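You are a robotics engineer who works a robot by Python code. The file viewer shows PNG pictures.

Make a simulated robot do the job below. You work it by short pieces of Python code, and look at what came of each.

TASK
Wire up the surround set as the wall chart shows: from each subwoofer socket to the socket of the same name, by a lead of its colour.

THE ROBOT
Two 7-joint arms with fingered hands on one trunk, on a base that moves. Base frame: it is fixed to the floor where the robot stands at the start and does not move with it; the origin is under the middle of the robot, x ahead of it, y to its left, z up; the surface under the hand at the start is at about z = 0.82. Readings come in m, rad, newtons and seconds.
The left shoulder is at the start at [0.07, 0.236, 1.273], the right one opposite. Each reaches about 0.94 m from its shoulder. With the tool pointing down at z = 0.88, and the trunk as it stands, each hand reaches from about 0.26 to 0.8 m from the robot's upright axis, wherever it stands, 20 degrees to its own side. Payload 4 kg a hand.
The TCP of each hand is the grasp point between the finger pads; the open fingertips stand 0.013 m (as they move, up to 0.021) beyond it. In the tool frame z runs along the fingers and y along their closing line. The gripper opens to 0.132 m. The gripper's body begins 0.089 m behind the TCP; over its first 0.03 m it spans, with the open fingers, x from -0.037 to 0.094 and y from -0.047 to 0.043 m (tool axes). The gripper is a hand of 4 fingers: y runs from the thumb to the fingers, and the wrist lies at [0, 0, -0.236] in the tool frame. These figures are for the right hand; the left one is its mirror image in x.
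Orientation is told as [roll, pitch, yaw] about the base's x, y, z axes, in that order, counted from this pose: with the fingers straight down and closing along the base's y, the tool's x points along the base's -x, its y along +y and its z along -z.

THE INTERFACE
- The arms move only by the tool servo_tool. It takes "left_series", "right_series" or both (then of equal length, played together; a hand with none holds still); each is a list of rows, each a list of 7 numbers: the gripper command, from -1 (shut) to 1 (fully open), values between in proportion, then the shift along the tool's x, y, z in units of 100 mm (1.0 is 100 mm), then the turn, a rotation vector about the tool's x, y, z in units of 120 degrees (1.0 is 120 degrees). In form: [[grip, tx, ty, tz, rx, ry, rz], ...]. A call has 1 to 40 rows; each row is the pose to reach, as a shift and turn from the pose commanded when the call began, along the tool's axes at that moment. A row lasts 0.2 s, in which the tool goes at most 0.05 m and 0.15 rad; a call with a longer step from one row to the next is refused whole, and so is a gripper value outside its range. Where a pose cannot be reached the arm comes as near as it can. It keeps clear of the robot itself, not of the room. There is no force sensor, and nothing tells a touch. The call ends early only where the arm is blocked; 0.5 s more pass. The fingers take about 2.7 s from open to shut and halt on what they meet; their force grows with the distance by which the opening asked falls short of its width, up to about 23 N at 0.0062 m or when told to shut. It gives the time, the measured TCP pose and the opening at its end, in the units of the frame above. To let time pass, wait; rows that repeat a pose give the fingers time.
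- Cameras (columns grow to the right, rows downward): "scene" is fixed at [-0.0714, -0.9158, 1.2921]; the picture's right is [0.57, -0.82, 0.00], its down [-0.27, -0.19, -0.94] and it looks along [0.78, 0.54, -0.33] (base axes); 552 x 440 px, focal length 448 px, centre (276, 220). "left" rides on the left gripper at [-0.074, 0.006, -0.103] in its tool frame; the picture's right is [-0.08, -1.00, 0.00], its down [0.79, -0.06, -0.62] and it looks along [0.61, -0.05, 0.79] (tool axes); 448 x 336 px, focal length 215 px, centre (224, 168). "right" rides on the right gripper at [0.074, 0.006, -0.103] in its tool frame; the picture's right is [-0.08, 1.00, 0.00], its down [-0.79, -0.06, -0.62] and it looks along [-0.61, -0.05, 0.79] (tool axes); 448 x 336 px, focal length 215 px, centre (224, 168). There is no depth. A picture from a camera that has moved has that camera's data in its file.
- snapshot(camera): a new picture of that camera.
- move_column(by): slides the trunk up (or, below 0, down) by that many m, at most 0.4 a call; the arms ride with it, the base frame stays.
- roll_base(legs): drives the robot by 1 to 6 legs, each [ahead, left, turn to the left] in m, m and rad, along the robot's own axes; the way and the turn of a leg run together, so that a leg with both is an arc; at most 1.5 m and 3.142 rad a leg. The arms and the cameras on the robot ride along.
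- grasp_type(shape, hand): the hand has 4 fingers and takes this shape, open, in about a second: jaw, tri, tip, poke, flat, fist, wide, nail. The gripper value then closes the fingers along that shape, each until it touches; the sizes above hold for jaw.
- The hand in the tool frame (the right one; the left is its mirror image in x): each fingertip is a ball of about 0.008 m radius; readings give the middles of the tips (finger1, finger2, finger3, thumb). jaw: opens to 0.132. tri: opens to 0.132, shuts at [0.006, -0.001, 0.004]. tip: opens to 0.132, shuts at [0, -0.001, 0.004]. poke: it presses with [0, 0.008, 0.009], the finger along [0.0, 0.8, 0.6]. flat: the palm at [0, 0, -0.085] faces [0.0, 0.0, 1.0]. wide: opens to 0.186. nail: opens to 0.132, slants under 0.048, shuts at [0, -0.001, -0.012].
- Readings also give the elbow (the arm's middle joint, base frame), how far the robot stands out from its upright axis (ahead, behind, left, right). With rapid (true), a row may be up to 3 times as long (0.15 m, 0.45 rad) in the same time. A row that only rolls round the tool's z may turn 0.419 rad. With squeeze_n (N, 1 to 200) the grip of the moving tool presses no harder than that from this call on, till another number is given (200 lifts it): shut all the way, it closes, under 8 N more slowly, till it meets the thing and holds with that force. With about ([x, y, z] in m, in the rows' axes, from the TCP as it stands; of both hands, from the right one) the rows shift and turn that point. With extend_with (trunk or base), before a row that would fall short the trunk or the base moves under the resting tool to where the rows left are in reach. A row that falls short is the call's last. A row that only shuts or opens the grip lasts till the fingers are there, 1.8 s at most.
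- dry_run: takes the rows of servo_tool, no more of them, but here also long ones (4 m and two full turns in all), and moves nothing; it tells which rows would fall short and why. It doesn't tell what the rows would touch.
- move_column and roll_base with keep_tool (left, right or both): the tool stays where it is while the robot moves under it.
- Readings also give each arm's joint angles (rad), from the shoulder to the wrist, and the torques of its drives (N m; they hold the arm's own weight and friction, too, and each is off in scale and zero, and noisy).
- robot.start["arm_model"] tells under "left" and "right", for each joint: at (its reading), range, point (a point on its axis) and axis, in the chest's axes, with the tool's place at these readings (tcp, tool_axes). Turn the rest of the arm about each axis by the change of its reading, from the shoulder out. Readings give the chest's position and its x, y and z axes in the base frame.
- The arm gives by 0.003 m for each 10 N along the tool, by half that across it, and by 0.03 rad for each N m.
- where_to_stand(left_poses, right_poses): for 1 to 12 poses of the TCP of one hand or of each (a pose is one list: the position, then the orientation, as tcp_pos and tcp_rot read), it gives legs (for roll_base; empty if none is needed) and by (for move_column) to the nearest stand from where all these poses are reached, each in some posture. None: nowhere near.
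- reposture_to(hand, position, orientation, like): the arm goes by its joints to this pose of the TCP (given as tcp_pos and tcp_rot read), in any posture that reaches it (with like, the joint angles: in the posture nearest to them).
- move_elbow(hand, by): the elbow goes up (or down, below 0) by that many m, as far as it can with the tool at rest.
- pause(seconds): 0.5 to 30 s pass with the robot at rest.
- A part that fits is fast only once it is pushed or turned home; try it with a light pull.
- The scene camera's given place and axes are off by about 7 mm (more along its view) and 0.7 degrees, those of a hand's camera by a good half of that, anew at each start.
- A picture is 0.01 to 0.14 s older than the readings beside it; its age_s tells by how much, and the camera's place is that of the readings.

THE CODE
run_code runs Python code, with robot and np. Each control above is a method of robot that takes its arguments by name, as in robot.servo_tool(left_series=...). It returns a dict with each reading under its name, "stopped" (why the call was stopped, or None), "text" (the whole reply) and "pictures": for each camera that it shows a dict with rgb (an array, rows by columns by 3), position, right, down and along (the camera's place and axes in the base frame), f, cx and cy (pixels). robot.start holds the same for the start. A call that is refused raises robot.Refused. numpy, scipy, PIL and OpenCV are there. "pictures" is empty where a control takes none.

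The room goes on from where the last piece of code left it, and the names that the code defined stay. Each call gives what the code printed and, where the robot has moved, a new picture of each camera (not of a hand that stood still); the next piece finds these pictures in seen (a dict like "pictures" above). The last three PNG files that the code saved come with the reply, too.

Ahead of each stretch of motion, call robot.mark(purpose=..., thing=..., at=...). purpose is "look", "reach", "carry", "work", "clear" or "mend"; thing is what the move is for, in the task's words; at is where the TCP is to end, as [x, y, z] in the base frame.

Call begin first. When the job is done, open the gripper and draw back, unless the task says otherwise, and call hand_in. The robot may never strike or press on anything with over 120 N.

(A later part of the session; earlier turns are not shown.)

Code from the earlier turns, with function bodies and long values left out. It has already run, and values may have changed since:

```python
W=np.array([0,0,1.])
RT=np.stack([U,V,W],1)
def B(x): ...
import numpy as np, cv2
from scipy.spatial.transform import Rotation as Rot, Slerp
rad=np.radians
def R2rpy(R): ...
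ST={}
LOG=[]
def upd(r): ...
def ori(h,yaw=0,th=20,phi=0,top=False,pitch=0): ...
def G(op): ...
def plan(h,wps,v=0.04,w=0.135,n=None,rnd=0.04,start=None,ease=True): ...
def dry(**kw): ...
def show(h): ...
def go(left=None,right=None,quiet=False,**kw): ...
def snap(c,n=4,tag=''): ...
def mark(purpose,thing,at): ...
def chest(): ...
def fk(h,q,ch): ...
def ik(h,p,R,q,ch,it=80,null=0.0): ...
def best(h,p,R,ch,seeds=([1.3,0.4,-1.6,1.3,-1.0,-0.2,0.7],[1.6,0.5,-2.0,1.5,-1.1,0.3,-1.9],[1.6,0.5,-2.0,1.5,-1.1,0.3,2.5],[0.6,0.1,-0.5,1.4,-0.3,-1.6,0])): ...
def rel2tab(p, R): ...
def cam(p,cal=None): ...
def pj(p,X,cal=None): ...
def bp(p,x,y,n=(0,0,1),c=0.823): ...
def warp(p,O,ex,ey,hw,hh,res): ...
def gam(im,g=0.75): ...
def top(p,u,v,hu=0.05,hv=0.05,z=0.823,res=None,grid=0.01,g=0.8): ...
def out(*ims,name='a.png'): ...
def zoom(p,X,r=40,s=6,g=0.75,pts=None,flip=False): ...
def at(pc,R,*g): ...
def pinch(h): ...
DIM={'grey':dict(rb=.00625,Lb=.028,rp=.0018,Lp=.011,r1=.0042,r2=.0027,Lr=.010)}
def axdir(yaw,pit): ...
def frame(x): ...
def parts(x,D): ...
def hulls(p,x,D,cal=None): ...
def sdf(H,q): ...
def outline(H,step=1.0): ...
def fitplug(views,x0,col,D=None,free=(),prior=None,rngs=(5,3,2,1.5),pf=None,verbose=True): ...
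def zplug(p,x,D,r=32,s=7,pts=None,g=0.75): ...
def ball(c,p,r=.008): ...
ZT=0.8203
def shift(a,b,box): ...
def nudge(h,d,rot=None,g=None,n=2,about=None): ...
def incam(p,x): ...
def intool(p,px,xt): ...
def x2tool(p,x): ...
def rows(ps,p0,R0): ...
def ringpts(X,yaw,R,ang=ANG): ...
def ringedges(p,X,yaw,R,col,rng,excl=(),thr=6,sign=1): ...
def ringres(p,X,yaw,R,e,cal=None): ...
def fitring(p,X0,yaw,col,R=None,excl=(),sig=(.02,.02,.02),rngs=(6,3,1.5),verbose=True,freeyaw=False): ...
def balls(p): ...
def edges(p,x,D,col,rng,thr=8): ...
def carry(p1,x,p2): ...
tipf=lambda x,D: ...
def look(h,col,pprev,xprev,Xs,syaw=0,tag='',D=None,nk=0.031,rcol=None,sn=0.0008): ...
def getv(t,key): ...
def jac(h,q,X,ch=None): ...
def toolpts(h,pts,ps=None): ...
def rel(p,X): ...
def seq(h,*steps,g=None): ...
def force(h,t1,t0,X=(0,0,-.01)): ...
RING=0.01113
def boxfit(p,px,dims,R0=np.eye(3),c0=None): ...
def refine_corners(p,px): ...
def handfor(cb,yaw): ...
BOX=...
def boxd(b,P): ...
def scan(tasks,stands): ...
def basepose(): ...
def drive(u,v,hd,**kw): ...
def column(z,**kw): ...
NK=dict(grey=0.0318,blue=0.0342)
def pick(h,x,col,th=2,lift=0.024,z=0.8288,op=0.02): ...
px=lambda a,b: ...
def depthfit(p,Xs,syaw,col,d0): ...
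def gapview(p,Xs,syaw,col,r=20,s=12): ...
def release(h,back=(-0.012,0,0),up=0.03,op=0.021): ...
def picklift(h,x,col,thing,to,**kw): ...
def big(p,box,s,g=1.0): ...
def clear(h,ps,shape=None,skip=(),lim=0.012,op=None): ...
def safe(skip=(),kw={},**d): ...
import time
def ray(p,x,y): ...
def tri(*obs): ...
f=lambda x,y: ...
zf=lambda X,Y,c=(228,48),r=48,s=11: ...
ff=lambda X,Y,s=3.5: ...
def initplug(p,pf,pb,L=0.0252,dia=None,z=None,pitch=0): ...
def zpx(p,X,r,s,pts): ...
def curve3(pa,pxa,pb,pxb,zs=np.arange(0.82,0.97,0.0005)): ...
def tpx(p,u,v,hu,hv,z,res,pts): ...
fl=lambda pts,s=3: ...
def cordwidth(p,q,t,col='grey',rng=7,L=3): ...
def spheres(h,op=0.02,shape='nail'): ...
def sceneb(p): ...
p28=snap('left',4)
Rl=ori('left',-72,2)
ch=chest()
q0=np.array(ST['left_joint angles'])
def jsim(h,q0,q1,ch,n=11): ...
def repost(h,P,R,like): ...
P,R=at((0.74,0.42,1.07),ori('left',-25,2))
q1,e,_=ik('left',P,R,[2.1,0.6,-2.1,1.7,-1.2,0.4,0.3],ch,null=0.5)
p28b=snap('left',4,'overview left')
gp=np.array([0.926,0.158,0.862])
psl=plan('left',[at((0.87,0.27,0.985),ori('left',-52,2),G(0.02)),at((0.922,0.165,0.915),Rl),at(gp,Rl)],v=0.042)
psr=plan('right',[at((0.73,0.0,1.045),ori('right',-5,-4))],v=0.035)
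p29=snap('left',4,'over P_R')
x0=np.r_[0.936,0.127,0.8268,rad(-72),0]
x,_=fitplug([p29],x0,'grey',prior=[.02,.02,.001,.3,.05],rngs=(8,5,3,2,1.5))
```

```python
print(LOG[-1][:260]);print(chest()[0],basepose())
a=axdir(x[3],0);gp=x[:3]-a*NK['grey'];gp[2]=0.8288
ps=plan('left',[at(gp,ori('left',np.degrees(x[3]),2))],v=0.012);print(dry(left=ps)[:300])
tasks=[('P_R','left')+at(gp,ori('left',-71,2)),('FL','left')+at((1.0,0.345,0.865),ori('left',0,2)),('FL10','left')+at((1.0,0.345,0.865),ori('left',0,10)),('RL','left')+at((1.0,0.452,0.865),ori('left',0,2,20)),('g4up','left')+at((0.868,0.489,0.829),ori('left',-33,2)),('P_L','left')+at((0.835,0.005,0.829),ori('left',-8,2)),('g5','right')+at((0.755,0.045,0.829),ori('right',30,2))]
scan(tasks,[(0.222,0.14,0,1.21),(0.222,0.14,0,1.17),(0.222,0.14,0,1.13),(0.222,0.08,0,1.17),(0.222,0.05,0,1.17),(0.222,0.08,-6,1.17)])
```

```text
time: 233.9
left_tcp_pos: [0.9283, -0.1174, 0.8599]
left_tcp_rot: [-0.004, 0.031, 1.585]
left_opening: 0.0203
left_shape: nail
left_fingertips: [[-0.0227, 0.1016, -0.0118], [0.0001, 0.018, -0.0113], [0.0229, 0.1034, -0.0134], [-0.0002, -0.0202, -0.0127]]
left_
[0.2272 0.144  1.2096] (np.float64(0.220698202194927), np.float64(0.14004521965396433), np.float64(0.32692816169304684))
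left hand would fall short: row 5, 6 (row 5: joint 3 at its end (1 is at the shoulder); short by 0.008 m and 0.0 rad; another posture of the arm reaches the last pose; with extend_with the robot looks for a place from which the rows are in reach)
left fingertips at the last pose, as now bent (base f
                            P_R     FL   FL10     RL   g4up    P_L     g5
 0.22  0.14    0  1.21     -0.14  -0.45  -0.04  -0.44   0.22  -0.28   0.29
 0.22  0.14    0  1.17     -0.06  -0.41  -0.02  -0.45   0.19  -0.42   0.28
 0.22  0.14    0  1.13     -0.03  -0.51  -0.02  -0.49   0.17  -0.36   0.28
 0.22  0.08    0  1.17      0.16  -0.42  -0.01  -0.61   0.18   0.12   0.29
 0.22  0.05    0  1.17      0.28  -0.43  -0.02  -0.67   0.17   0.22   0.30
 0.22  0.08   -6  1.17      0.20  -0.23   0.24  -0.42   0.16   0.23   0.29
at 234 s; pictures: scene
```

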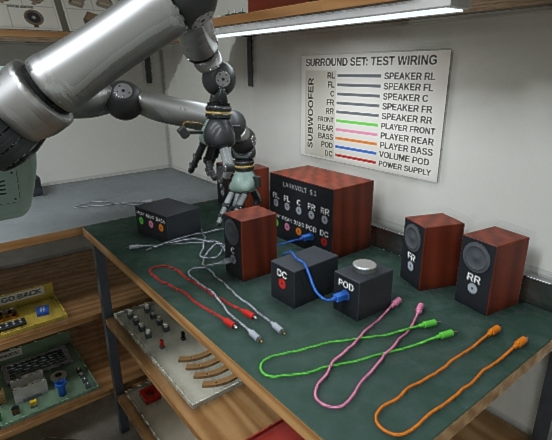

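```python
tasks=[('P_R','left')+at(gp,ori('left',-71,2)),('FL','left')+at((1.005,0.345,0.865),ori('left',0,2)),('RL','left')+at((1.005,0.452,0.865),ori('left',0,2,18)),('RL0','left')+at((1.005,0.452,0.865),ori('left',0,2,0)),('over','left')+at((0.90,0.50,1.0),ori('left',0,2,0)),('g4up','left')+at((0.868,0.489,0.829),ori('left',-33,2)),('P_L','left')+at((0.835,0.005,0.829),ori('left',-8,2)),('g5','right')+at((0.755,0.045,0.829),ori('right',30,2)),('g2A','left')+at((0.60,0.245,0.829),ori('left',165,2)),('g4lo','left')+at((0.80,0.66,0.829),ori('left',-22,2))]
scan(tasks,[(0.222,0.14,-12,1.19),(0.222,0.14,-18,1.19),(0.222,0.16,-18,1.19),(0.222,0.16,-25,1.19),(0.222,0.16,-25,1.14),(0.222,0.16,-18,1.14),(0.222,0.12,-18,1.16)])
```

```text
P_R     FL     RL    RL0   over   g4up    P_L     g5    g2A   g4lo
 0.22  0.14  -12  1.19      0.21  -0.01  -0.04  -0.09   0.01   0.18   0.22   0.29   0.18   0.12
 0.22  0.14  -18  1.19      0.22   0.16   0.12   0.23   0.04   0.14   0.24   0.28   0.10   0.11
 0.22  0.16  -18  1.19      0.22   0.17   0.20   0.20   0.04   0.15   0.23   0.28   0.12   0.11
 0.22  0.16  -25  1.19      0.22   0.13   0.23   0.11  -0.10   0.11   0.24   0.18   0.03   0.37
 0.22  0.16  -25  1.14      0.20   0.09   0.16   0.05  -0.39   0.00   0.23   0.19  -0.09   0.52
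 0.22  0.16  -18  1.14      0.20   0.12   0.13   0.14   0.00   0.08   0.23   0.29   0.06   0.00
 0.22  0.12  -18  1.16      0.21   0.13   0.01   0.11   0.00   0.09   0.24   0.27   0.03   0.01
at 234 s; pictures: none, as the robot has not moved
```

```python
r=drive(0.222,0.158,-18,keep_tool='both');show('left');show('right');print(chest()[0])
time.sleep(.3);p29=snap('left',4,'over P_R')
x,_=fitplug([p29],x,'grey',prior=[.02,.02,.0005,.3,.02],rngs=(8,5,3,2,1.5))
out(zplug(p29,x,DIM['grey'],45,7))
```

```text
base [  0.226   0.166 -18.122] None t 237.3
left tcp [0.9208 0.1633 0.8602] z [ 0.016 -0.036 -0.999] y [-0.953 -0.304 -0.004] open 0.0203 q [ 1.79  0.38 -2.19  1.17 -1.1   0.39 -0.12] elbow [0.71 0.36 1.27]
right tcp [0.7338 0.0071 1.0326] z [-0.071  0.009 -0.997] y [0.086 0.996 0.003] open 0.0158 q [ 2.19  0.02 -2.08  1.45 -1.19  0.74  1.16] elbow [ 0.5  -0.15  1.4 ]
[0.2283 0.1622 1.2113]
plug front [0.9345 0.1231 0.8259] yaw,pitch [-71.1  -1.7] sd mm [0.21 0.48 0.46] [0.3 1.1] n [82] mad [0.12] {}
at 237 s; pictures: scene, left, a.png
```

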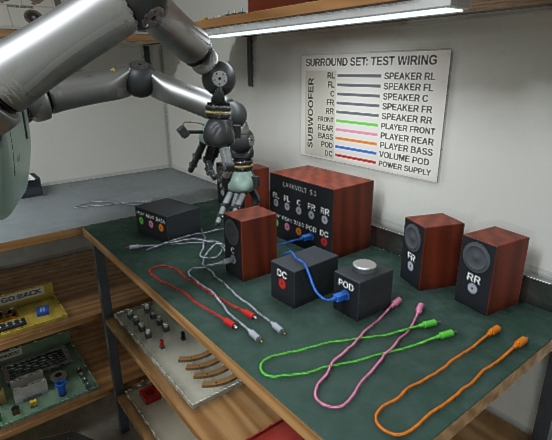

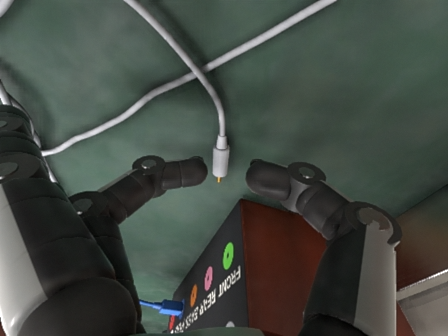

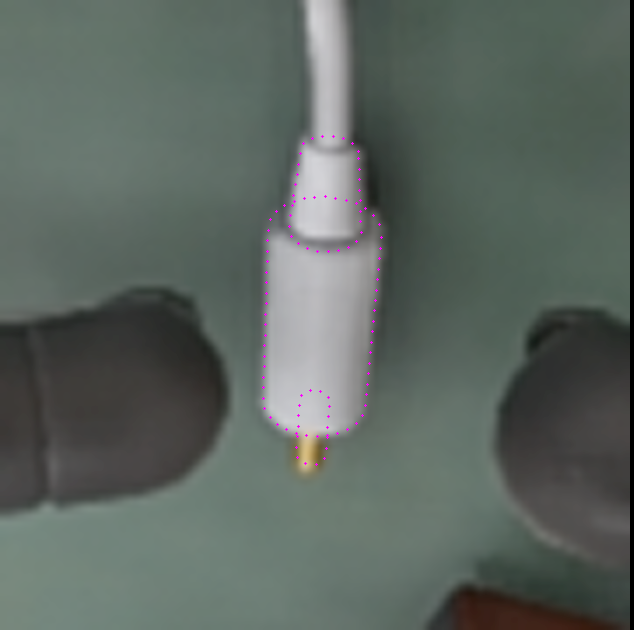

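```python
x,_=fitplug([p29],np.r_[x[:2],0.8268,x[3],0],'grey',prior=[.02,.02,.0005,.3,.002],rngs=(3,2,1.5))
pA,xA=picklift('left',x,'grey','grey lead plug to speaker FL',(0.988,0.345,0.853))
```

```text
plug front [0.9343 0.1236 0.8267] yaw,pitch [-71.1  -0. ] sd mm [0.2  0.45 0.46] [0.3 0.1] n [82] mad [0.11] {}
left 1 rows; near: bench-spare -2mm@0, bench-tip -0mm@0
closed 0.0021 [[-0.0234, 0.0982, -0.008], [-0.0005, 0.0066, -0.0108], [0.0228, 0.0954, -0.007], [-0.0004, -0.0126, -0.0127]] [0.9231 0.1515 0.831 ]
plug front [0.9347 0.1201 0.8265] yaw,pitch [-71.4   0. ] sd mm [0.26 0.59 0.44] [0.6 0.6] n [59] mad [0.12] {}
plug front [0.9373 0.1203 0.8469] yaw,pitch [-71.8   0.5] sd mm [0.39 0.86 0.72] [0.6 2.6] n [58] mad [0.16] {}
open 0.0018 in-hand shift mm [-0.  -0.7 -0.9]
at 241 s; pictures: scene, left, a.png
```

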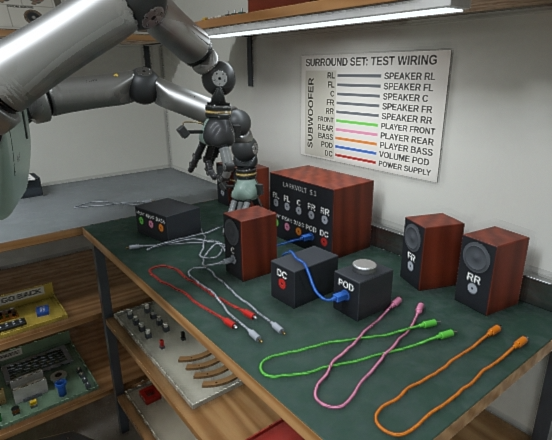

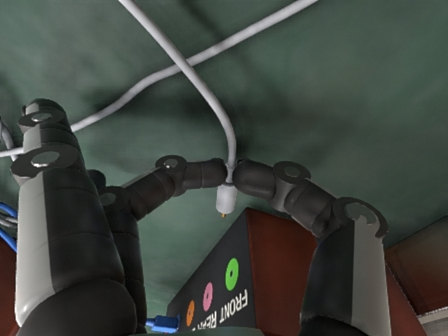

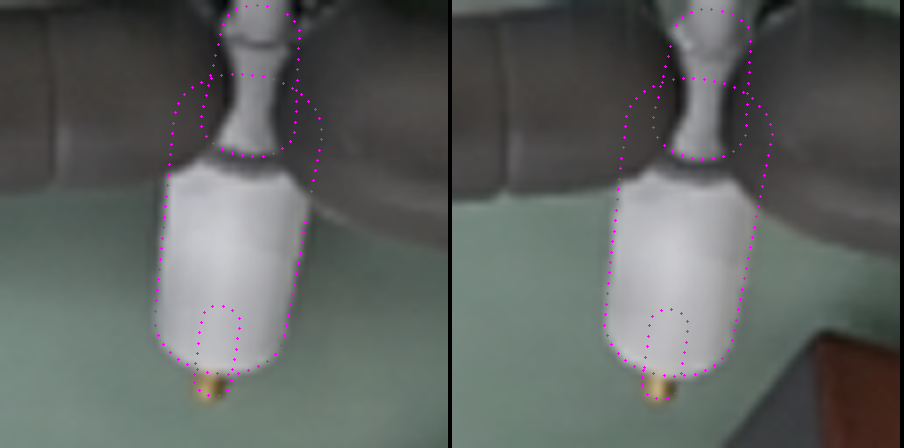

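```python
def toplug(p,x,D,tip,yaw,phi=None,g=None):
    "TCP pose that puts the held plug (x in picture p) level, along yaw (deg), its tip at tip; phi: the hand's lean to the left (deg)"
    P0,R0=p['pose'];a,l,w=frame(x);A=np.stack([a,l,w],1);a2=axdir(rad(yaw),0);l2=np.array([-a2[1],a2[0],0]);Q=np.stack([a2,l2,np.cross(a2,l2)],1)@A.T
    if phi is not None:
        z=Q@R0[:,2];cur=np.arctan2(-z@l2,-z[2]);Q=Rot.from_rotvec(-a2*(rad(phi)-cur)).as_matrix()@Q
    return (np.array(tip,float)+Q@(P0-tipf(x,D)),Q@R0)+(() if g is None else (g,))
for nm,q in (('FL',(241.5,220)),):
    print(nm,bp(p28b,*q,n=(1,0,0),c=1.02))
X=bp(p28,177,229.5,n=(1,0,0),c=1.02);print('RL',X)
XFL,e=fitring(p28b,bp(p28b,241.5,220,n=(1,0,0),c=1.02),0,'grey',sig=(.003,.02,.02),rngs=(3,2,1.5))
XRL,e=fitring(p28,X,0,'grey',sig=(.003,.02,.02),rngs=(3,2,1.5))
out(zoom(p28b,XFL,60,6,flip=True,pts=ringpts(XFL,0,RING)),top(p28b,1.04,0.39,0.12,0.14,z=ZT,res=0.0004,grid=0.02),top(p28b,1.07,0.39,0.1,0.14,z=ZT+0.15,res=0.0004,grid=0.02))
```

```text
FL [1.02   0.3507 0.8902]
RL [1.02   0.4555 0.8684]
ring [1.0227 0.3487 0.8867] yaw -0.0 sd mm [2.81 0.76 2.1 ] n 57 mad 0.36
ring [1.0184 0.455  0.8684] yaw -0.0 sd mm [2.05 0.38 1.55] n 72 mad 0.13
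at 241 s; pictures: none, as the robot has not moved
```

View /workdir/runs/start0/a.png

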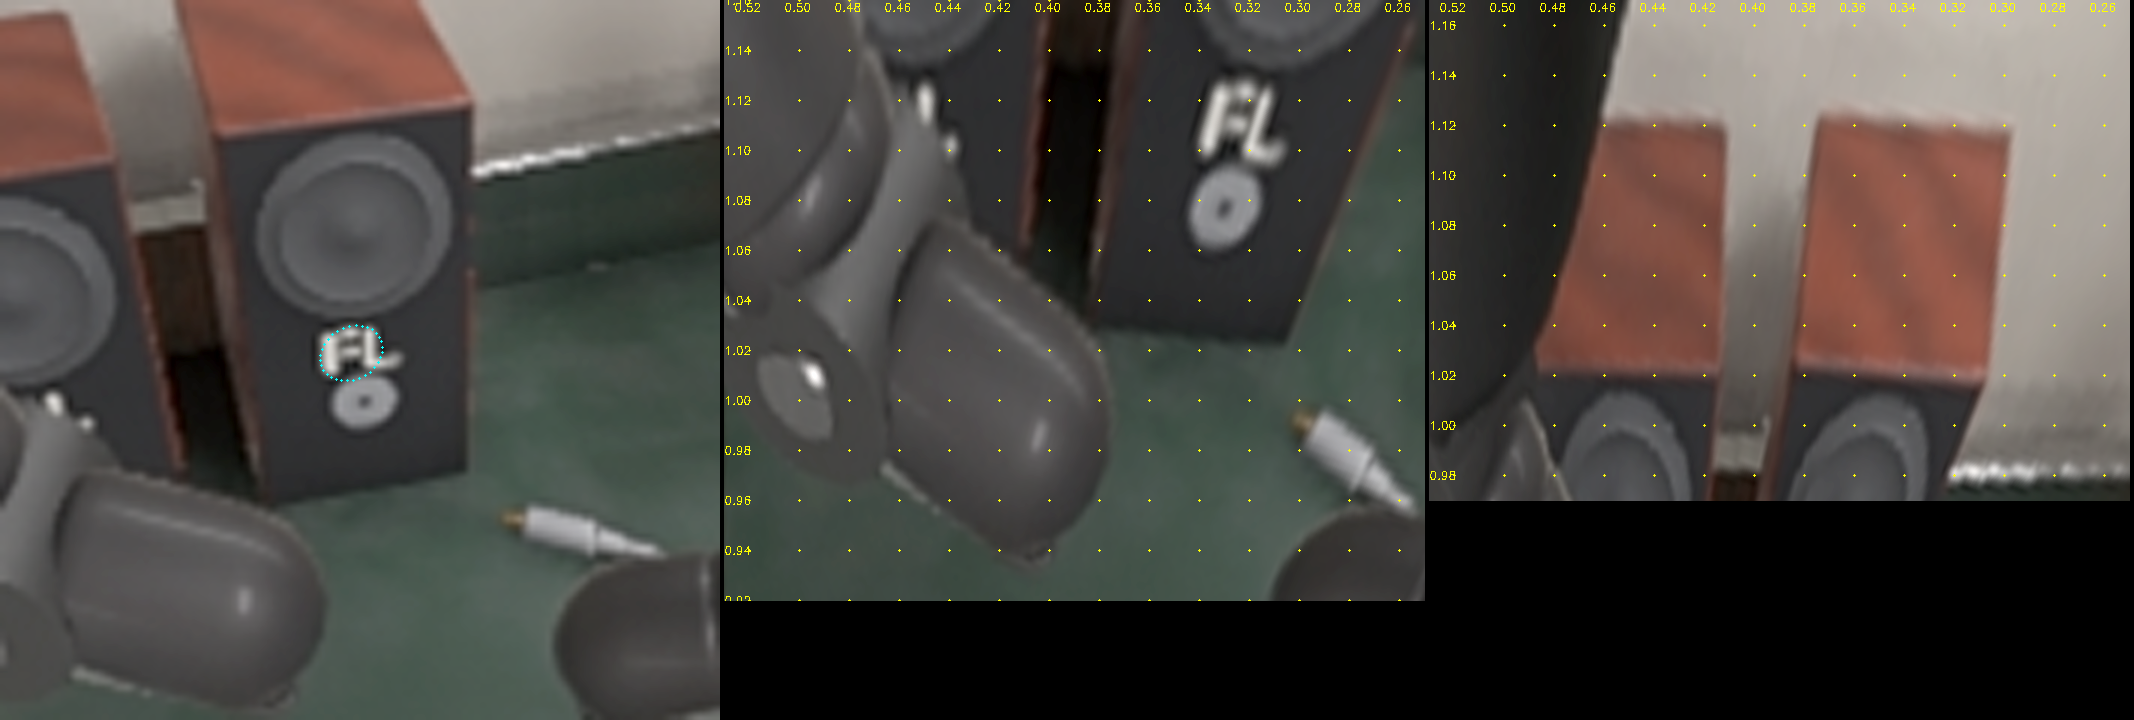

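```python
BOX['FL']=(1.0735,0.341,0.097,0.076,0.15,-5);BOX['RL']=(1.069,0.450,0.097,0.076,0.15,-2)
D=DIM['grey'];XFL=np.array([1.0235,0.345,0.866]);sy=-5;a=axdir(rad(sy),0)
ps=plan('left',[at((0.87,0.21,0.98),ori('left',-35,2)),at((0.86,0.33,1.03),ori('left',0,2)),at((0.875,0.47,1.01),ori('left',15,2)),at((0.93,0.41,0.93),ori('left',0,2)),toplug(pA,xA,D,XFL-a*0.035+[0,0,.004],sy),toplug(pA,xA,D,XFL-a*0.014,sy)],v=0.036)
r=safe(left=ps,kw=dict(squeeze_n=12))
pB,xB,XFL=look('left','grey',pA,xA,XFL,rad(sy))
r30=snap('right',6)
out(zplug(pB,xB,D,45,7,pts=ringpts(XFL,rad(sy),RING)),cv2.resize(gam(r30['rgb'],.8),None,fx=2,fy=2,interpolation=cv2.INTER_CUBIC)[::-1,::-1])
```

```text
left 21 rows; near: FL-housing 9mm@20
t 246.1 rows 21 err mm [-0.4  1.4  2. ] deg [0.35 0.19 0.03]
left tcp [0.9675 0.3451 0.8609] z [ 0.03   0.004 -1.   ] y [-0.073 -0.997 -0.006] open 0.0003 q [ 1.8   0.64 -2.24  1.07 -1.15  0.38  0.7 ] elbow [0.7  0.45 1.26]
plug front [1.0011 0.3457 0.8689] yaw,pitch [-5.3  1.2] sd mm [0.67 0.11 0.61] [0.7 1.9] n [53] mad [0.1] {}
ring [1.0201 0.3462 0.8653] yaw -5.0 sd mm [0.56 0.06 0.38] n 55 mad 0.08
tip-socket mm (along,left,up) [-8.8 -2.2  3.8] yaw err -0.3
at 246 s; pictures: scene, left, a.png
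```

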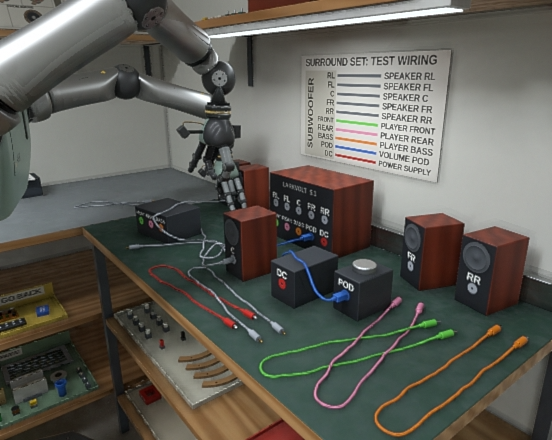

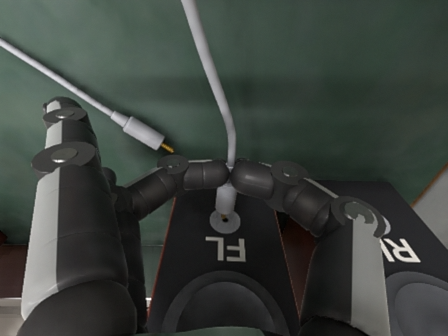

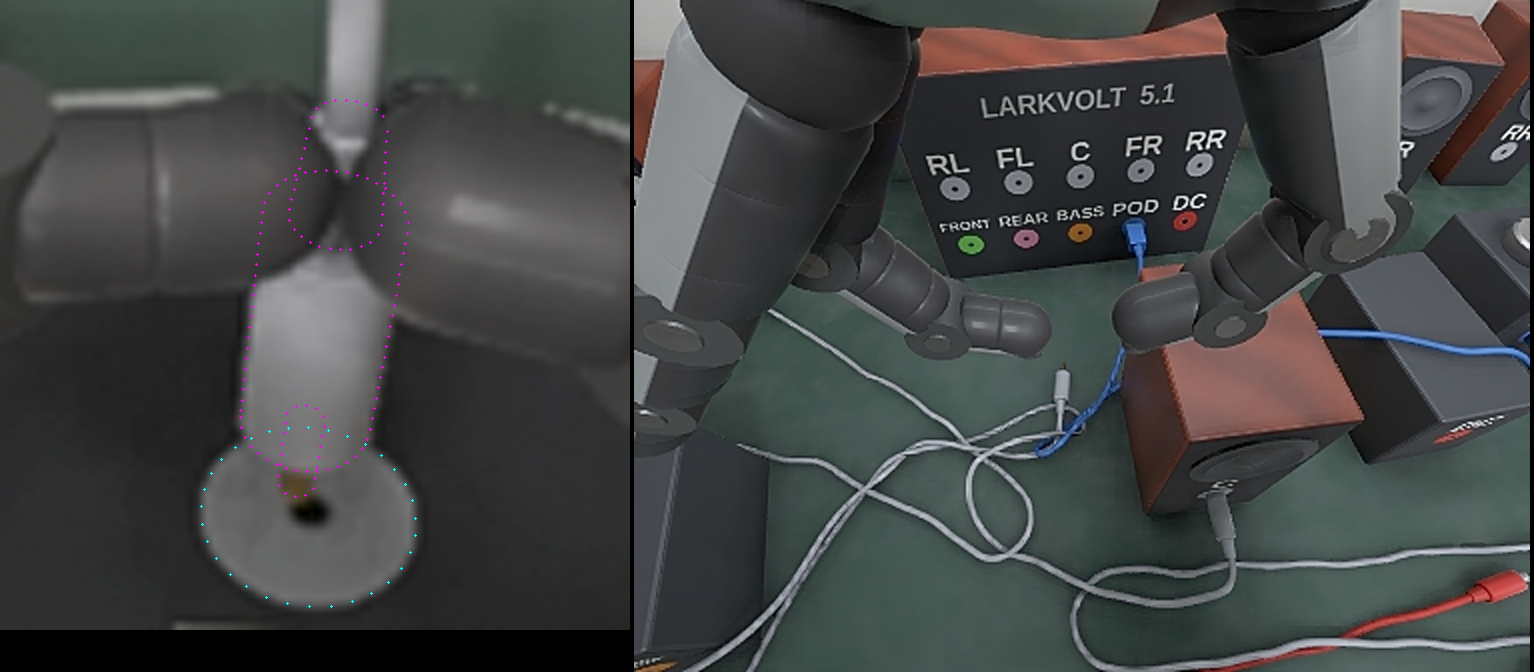

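```python
s30=snap('scene',8);print(ST['left_fingertips'])
out(zoom(s30,(0.76,0.24,0.88),55,9),zoom(pB,pinch('left'),60,7))
```

```text
[[-0.0231, 0.0846, 0.0022], [0.0006, 0.0059, -0.0109], [0.0236, 0.0781, 0.004], [-0.0005, -0.0109, -0.0126]]
at 246 s; pictures: a.png
```

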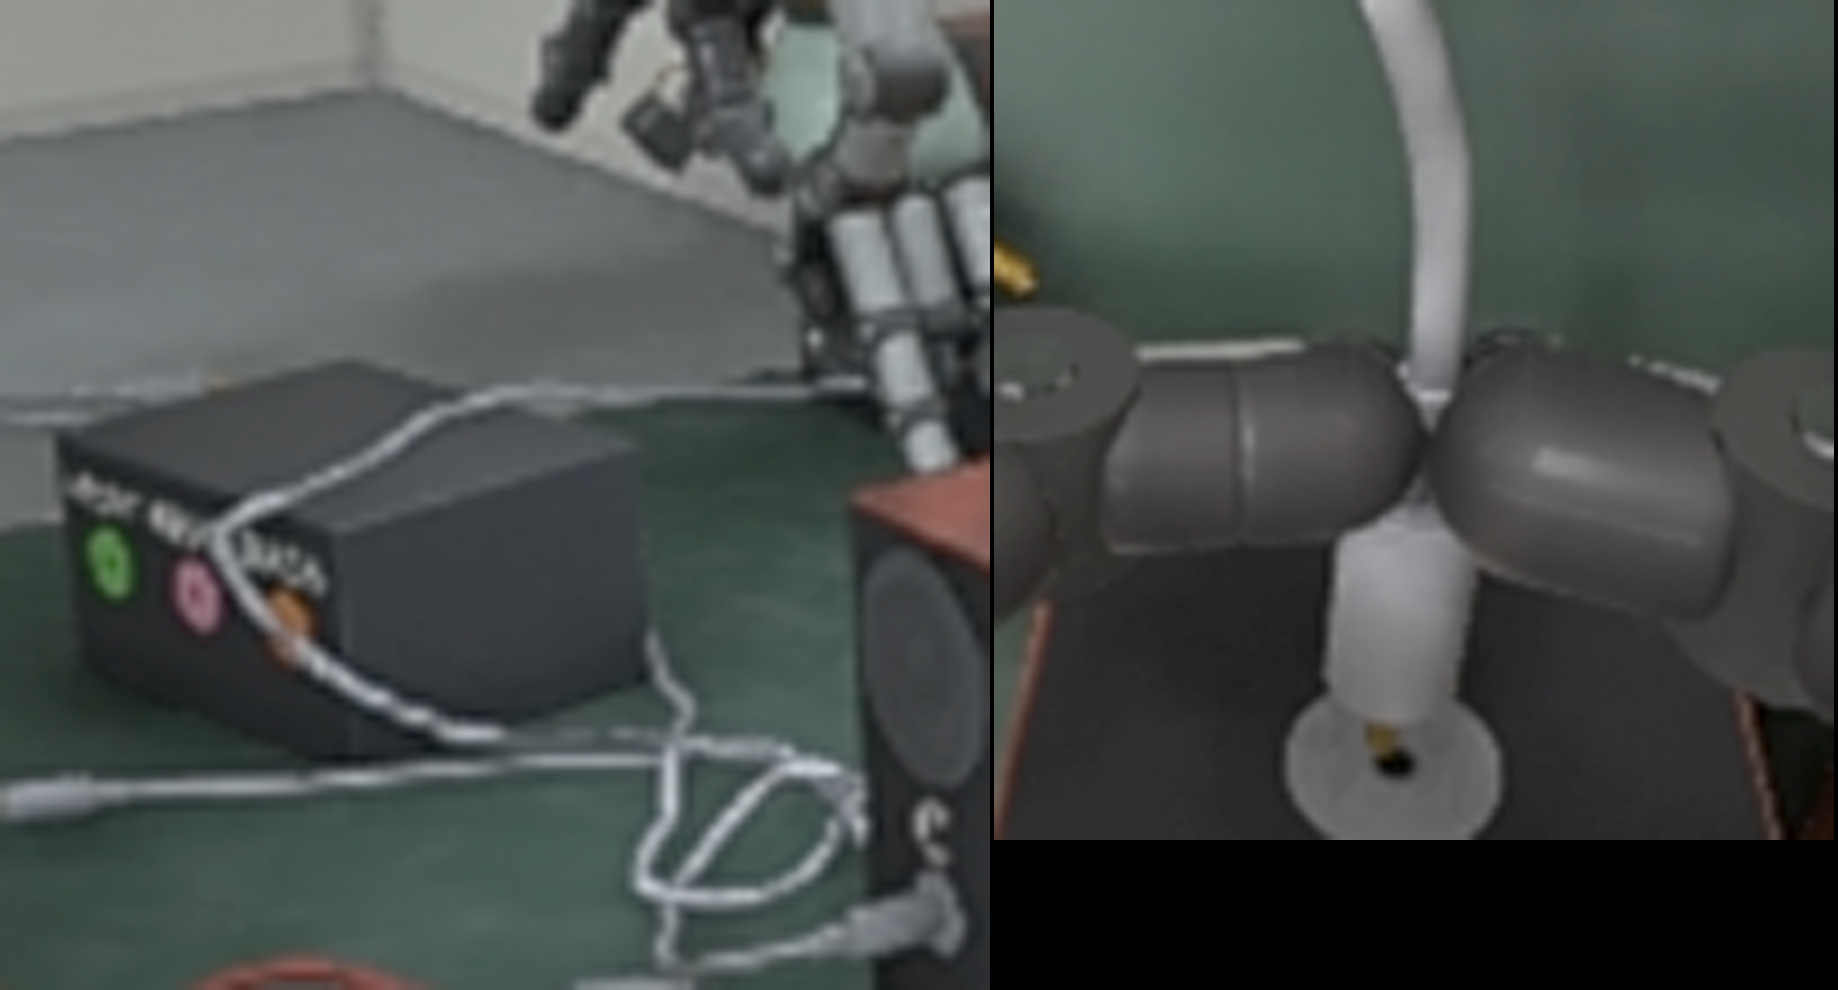

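```python
def inhand(p,x,nk=0.0318):
    P,R=p['pose'];n=x[:3]-axdir(*x[3:5])*nk;return (R.T@(n-P)*1e3).round(1),np.degrees([np.arcsin(axdir(*x[3:5])@R[:,1]),np.arcsin(axdir(*x[3:5])@R[:,2])]).round(1)
print('before',inhand(pA,xA),'now',inhand(pB,xB))
pB=snap('left',12)
for pit in (0.12,0.02):
    x,_=fitplug([pB],np.r_[xB[:4],0],'grey',prior=[.006,.006,.006,.12,pit],rngs=(2,1.5,1.5));print(inhand(pB,x),((tipf(x,D)-XFL)*1e3).round(1))
    x,_=fitplug([pA],np.r_[xA[:4],0],'grey',prior=[.006,.006,.006,.12,pit],rngs=(2,1.5,1.5));print(' A',inhand(pA,x))
out(zplug(pB,xB,D,30,12),zplug(pA,xA,D,30,12))
```

```text
before (array([-0.1, -6.1, -7.1]), array([0.8, 1.9])) now (array([ 2. , -3.7, -7.3]), array([1.2, 0.6]))
plug front [1.001  0.3457 0.8691] yaw,pitch [-5.3  2.4] sd mm [1.32 0.12 1.16] [0.9 5.5] n [52] mad [0.1] {}
(array([ 1.8, -3.7, -6.8]), array([ 1.1, -0.7])) [-9.1 -1.4  4.2]
plug front [0.9378 0.1192 0.8461] yaw,pitch [-71.9   1.7] sd mm [0.55 1.24 1.02] [0.7 3.5] n [61] mad [0.13] {}
 A (array([ 1. , -6.3, -5.5]), array([0.9, 0.7]))
plug front [1.0013 0.3457 0.8687] yaw,pitch [-5.1  0.1] sd mm [1.32 0.12 1.  ] [0.8 1.1] n [53] mad [0.09] {}
(array([ 2.1, -3.6, -7.7]), array([0.9, 1.6])) [-8.8 -1.3  3.4]
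plug front [0.9377 0.1195 0.8463] yaw,pitch [-71.6   0.3] sd mm [0.53 1.19 0.96] [0.5 1.1] n [60] mad [0.13] {}
 A (array([ 0.7, -6.1, -6.5]), array([0.7, 2.1]))
at 246 s; pictures: a.png
```

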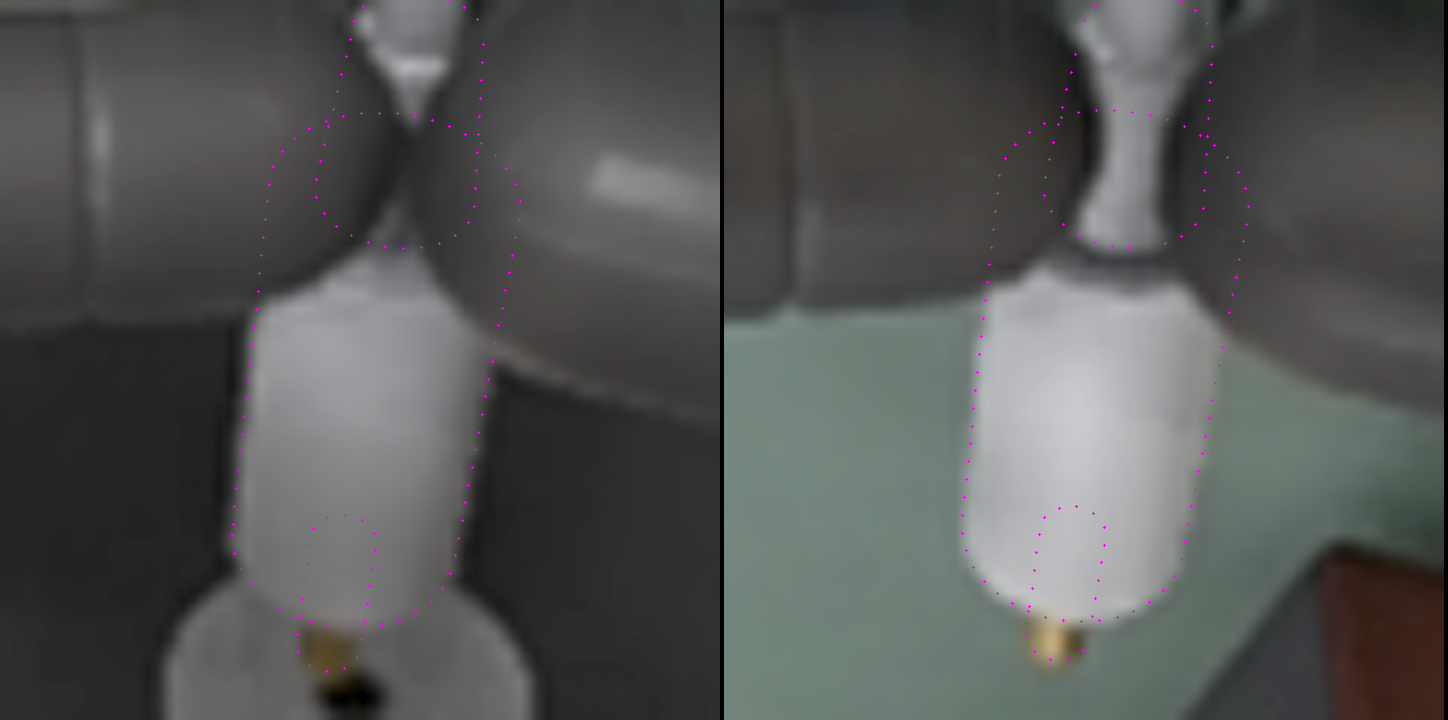

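```python
def align(h,x,X,syaw,col,gap,n=2,pitch=True,gain=1.0,extra=(0,0,0)):
    "square the held plug about its tip and bring the tip onto the socket's axis, gap before the face"
    D=DIM[col];a=axdir(syaw,0);l=np.array([-a[1],a[0],0]);t=tipf(x,D);d=X-a*gap-t+np.array(extra)
    rot=np.degrees(W*(syaw-x[3])+(l*x[4] if pitch else 0)-(a*x[5] if len(x)>5 else 0))*gain
    print('align mm',(d*1e3).round(1),'deg',rot.round(1))
    return go(**{h:nudge(h,d,rot,n=n,about=t)},quiet=True)
mark('work','grey lead plug into speaker FL',(0.992,0.347,0.856))
r=align('left',xB,XFL,rad(sy),'grey',0.0035,pitch=False)
pC,xC,XFL=look('left','grey',pB,xB,XFL,rad(sy));T0=LOG[-1]
out(zplug(pC,xC,D,30,12,pts=ringpts(XFL,rad(sy),RING)))
```

```text
align mm [ 5.5  1.7 -3.8] deg [0.  0.  0.3]
plug front [1.0068 0.3477 0.8674] yaw,pitch [-4.6  1.3] sd mm [0.68 0.12 0.62] [0.7 2. ] n [53] mad [0.1] {}
ring [1.0197 0.3475 0.8667] yaw -5.0 sd mm [0.52 0.05 0.36] n 54 mad 0.08
tip-socket mm (along,left,up) [-2.9 -0.9  1. ] yaw err 0.4
at 248 s; pictures: scene, left, a.png
```

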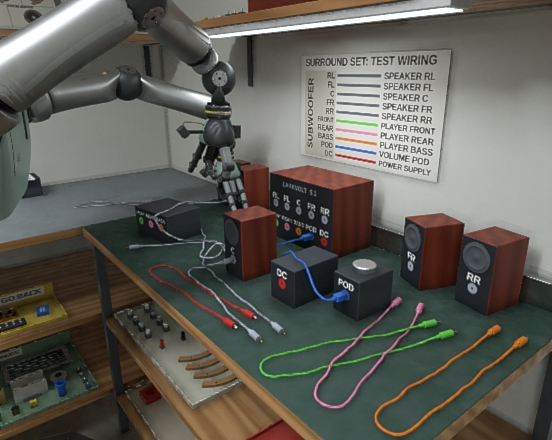

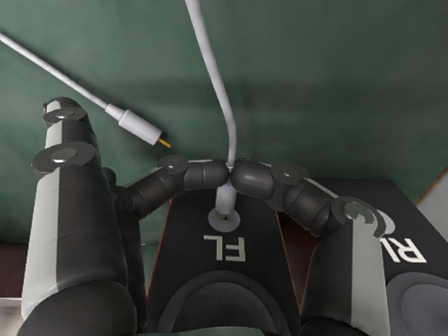

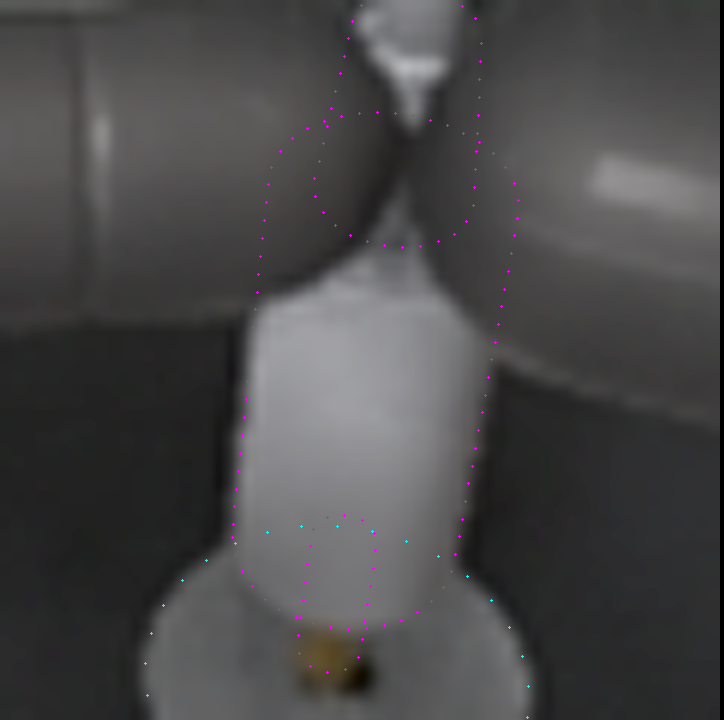

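```python
def feed(h,x,X,syaw,col,d,corr=True):
    "take out the lateral error first, then go d along the axis"
    a=axdir(syaw,0);e=X-tipf(x,DIM[col]);e=(e-a*(e@a))*corr
    return go(**{h:seq(h,e+a*min(0.001,d),e+a*d*.5,e+a*d)},quiet=True)
r=feed('left',xC,XFL,rad(sy),'grey',0.009)
X0=XFL.copy();pD,xD,XFL=look('left','grey',pC,xC,XFL,rad(sy));force('left',LOG[-1],T0,(.04,0,-.01));print('socket moved',((XFL-X0)*1e3).round(1))
out(zplug(pD,xD,D,30,12,pts=ringpts(XFL,rad(sy),RING)))
```

```text
plug front [1.0153 0.3472 0.8647] yaw,pitch [-5.4  0.9] sd mm [0.69 0.13 0.65] [0.8 2. ] n [55] mad [0.12] {}
ring [1.0207 0.3464 0.8652] yaw -5.0 sd mm [0.47 0.05 0.34] n 54 mad 0.06
tip-socket mm (along,left,up) [ 4.5  0.3 -0.4] yaw err -0.4
force on hand [-6.2  0.4  0.8] resid [ 0.5 -0.9 -1.2 -0.2  0.   0.1 -0.4]
socket moved [ 1.  -1.2 -1.4]
at 248 s; pictures: scene, left, a.png
```

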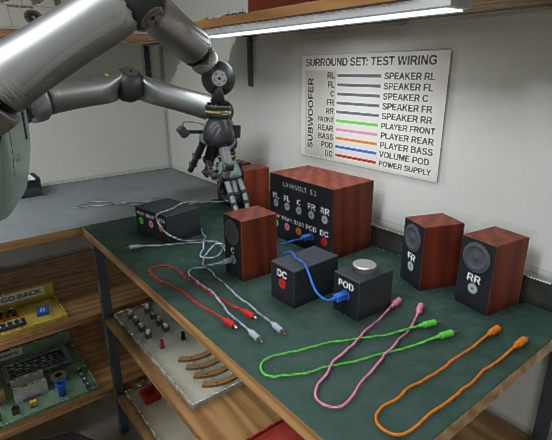

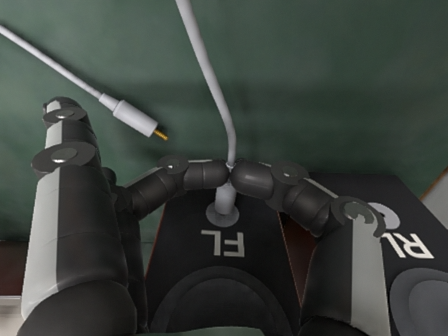

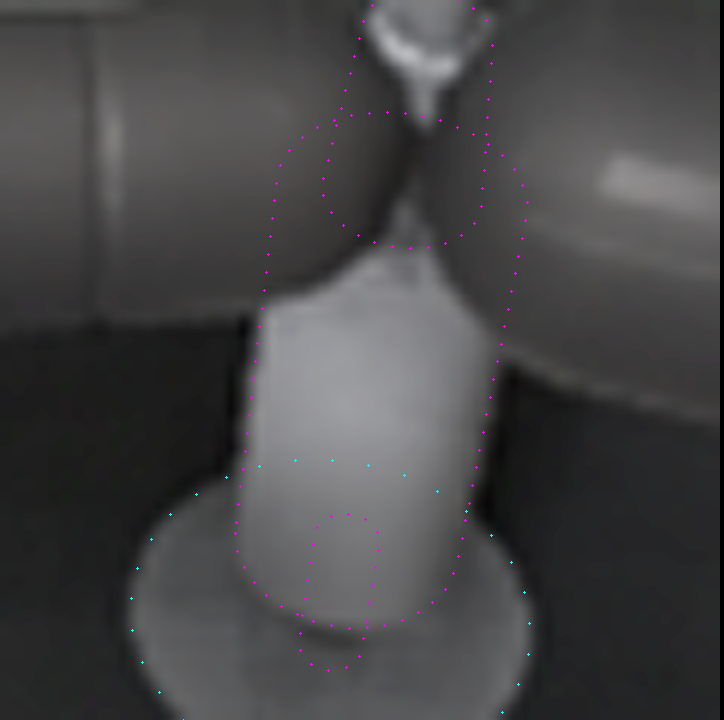

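```python
r=feed('left',xD,XFL,rad(sy),'grey',0.012,corr=False)
a=axdir(rad(sy),0)
pE,xE,X1=look('left','grey',pD,xD,XFL+a*0.007,rad(sy));force('left',LOG[-1],T0,(.04,0,-.01));print('socket moved',((X1-X0)*1e3).round(1))
out(zplug(pE,xE,D,30,12,pts=ringpts(X1,rad(sy),RING)),top(pE,1.03,0.36,0.06,0.1,z=ZT,res=0.0003,grid=0.02))
```

```text
plug front [1.0233 0.3427 0.8638] yaw,pitch [-7.6  0.8] sd mm [0.7  0.14 0.68] [0.8 2. ] n [53] mad [0.18] {}
ring [1.0273 0.3415 0.8649] yaw -5.0 sd mm [0.56 0.06 0.41] n 54 mad 0.17
tip-socket mm (along,left,up) [ 5.9  0.3 -1. ] yaw err -2.6
force on hand [-12.3  -1.2   0.9] resid [ 1.  -0.6 -3.6 -1.2  0.6  1.5 -1.3]
socket moved [ 7.6 -6.  -1.8]
at 249 s; pictures: scene, left, a.png
```

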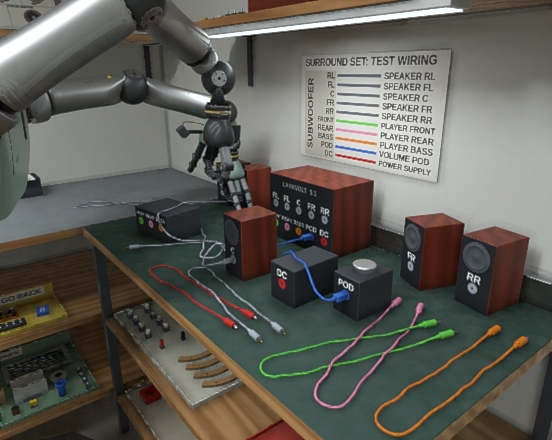

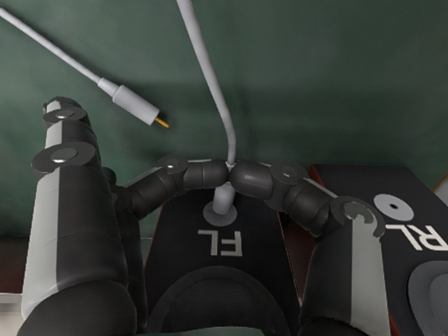

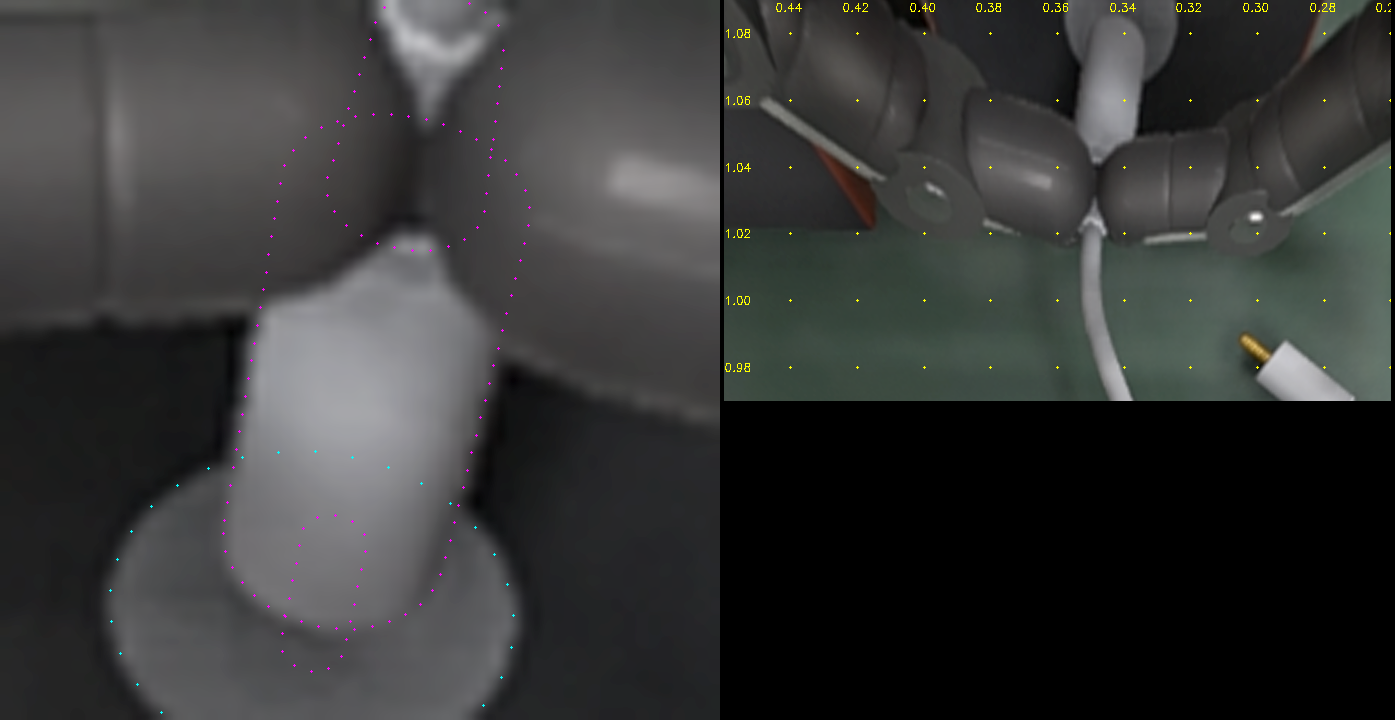

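```python
t=tipf(xE,D)
r=go(left=nudge('left',(-0.001,-0.002,0.0005),(0,0,5.5),n=2,about=t),quiet=True)
sy=-1
pF,xF,X1=look('left','grey',pE,xE,X1,rad(sy));force('left',LOG[-1],T0,(.04,0,-.01));print('socket moved',((X1-X0)*1e3).round(1))
def faceview(p,X,yaw,hw=0.05,hh=0.05,res=0.00025):
    l=np.array([-np.sin(yaw),np.cos(yaw),0]);im=gam(warp(p,X,-l,W,hw,hh,res),.6);H,Wd=im.shape[:2]
    for s in(-.038,0,.038): cv2.line(im,(int(round((Wd-1)/2+s/res)),0),(int(round((Wd-1)/2+s/res)),H),(255,255,0),1)
    return im
out(zplug(pF,xF,D,30,12,pts=ringpts(X1,rad(sy),RING)),faceview(pF,X1+[0,0,.02],rad(-1)),faceview(pF,X1+[0,0,.02],rad(-5)))
```

```text
plug front [1.0257 0.34   0.8649] yaw,pitch [-3.1 -1. ] sd mm [0.69 0.15 0.65] [0.9 2. ] n [57] mad [0.22] {}
ring [1.0292 0.3391 0.8666] yaw -1.0 sd mm [0.45 0.06 0.34] n 54 mad 0.06
tip-socket mm (along,left,up) [ 6.5  0.4 -1.9] yaw err -2.1
force on hand [-6.3 -0.5 -0.9] resid [ 1.   1.1 -1.8  0.3  0.6  0.9 -0.4]
socket moved [ 9.5 -8.4 -0. ]
at 250 s; pictures: scene, left, a.png
```

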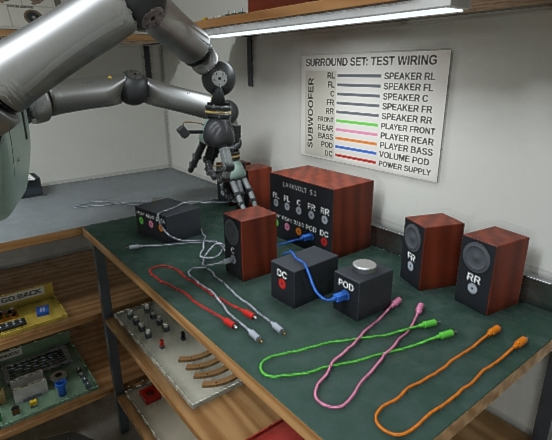

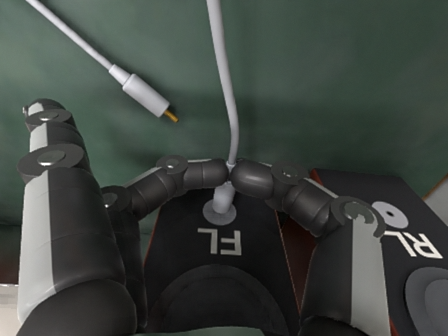

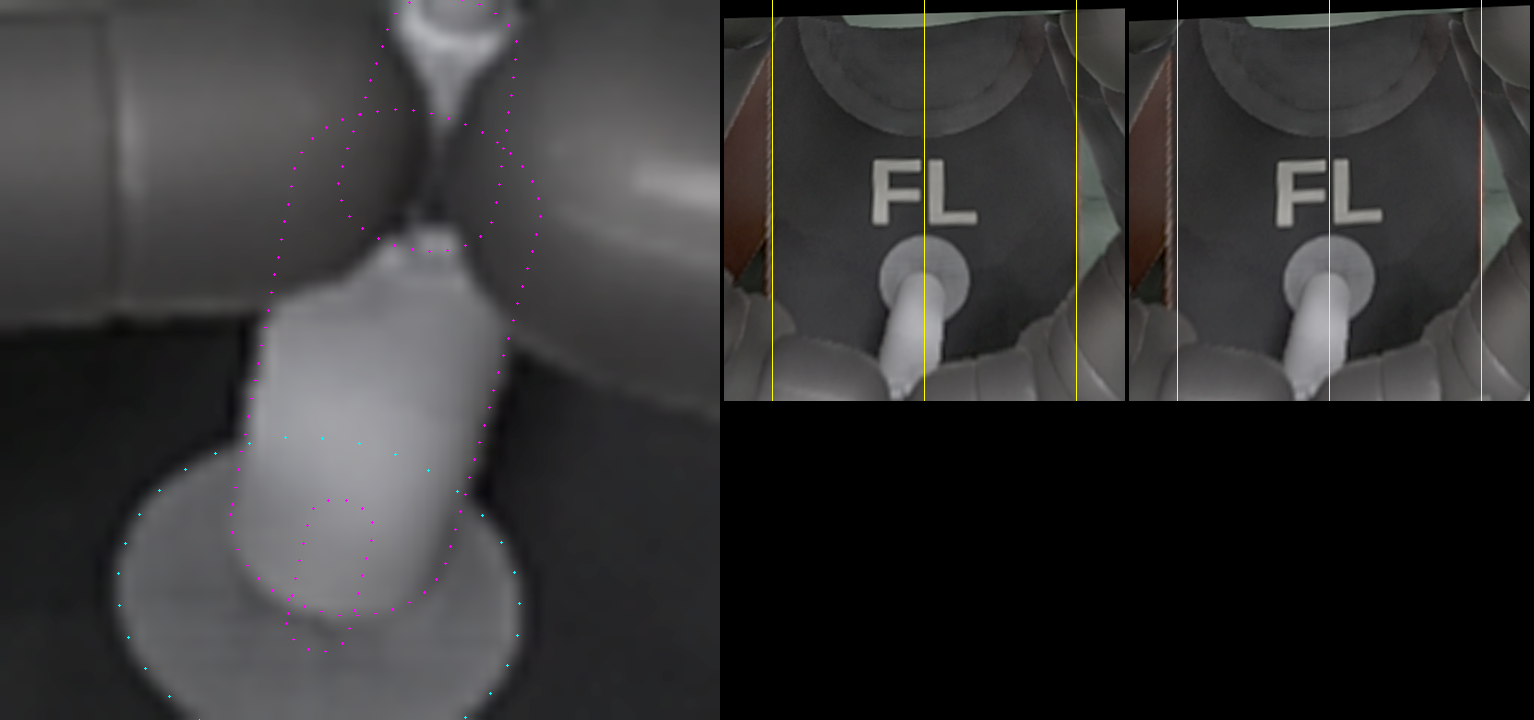

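```python
sy=0;t=tipf(xF,D)
ps=nudge('left',(0.002,-0.0005,0.0005),(0,0,2.3),n=1,about=t)
ps+=[(ps[0][0]+[d,0,0],ps[0][1],ps[0][2]) for d in (0.0035,0.007)]
r=go(left=ps,quiet=True)
pG,xG,X1=look('left','grey',pF,xF,X1,rad(sy));force('left',LOG[-1],T0,(.04,0,-.01));print('socket moved',((X1-X0)*1e3).round(1));depthfit(pG,X1,rad(sy),'grey',0.009)
out(zplug(pG,xG,D,30,12,pts=ringpts(X1,rad(sy),RING)),gapview(pG,X1,rad(sy),'grey'))
```

```text
plug front [1.0303 0.3392 0.8643] yaw,pitch [-0.2 -0.9] sd mm [0.71 0.19 0.67] [0.9 2. ] n [56] mad [0.35] {}
ring [1.0292 0.3391 0.8665] yaw -0.0 sd mm [0.45 0.08 0.33] n 54 mad 0.07
tip-socket mm (along,left,up) [11.1  0.1 -2.3] yaw err -0.2
force on hand [-21.9   0.9  -0.8] resid [ 1.   1.  -2.2 -0.3  1.1  1.9  2.4]
socket moved [ 9.5 -8.4 -0.2]
depth mm 8.8 of 10.0 yaw,pitch [-0.2  1.4]
at 252 s; pictures: scene, left, a.png
```

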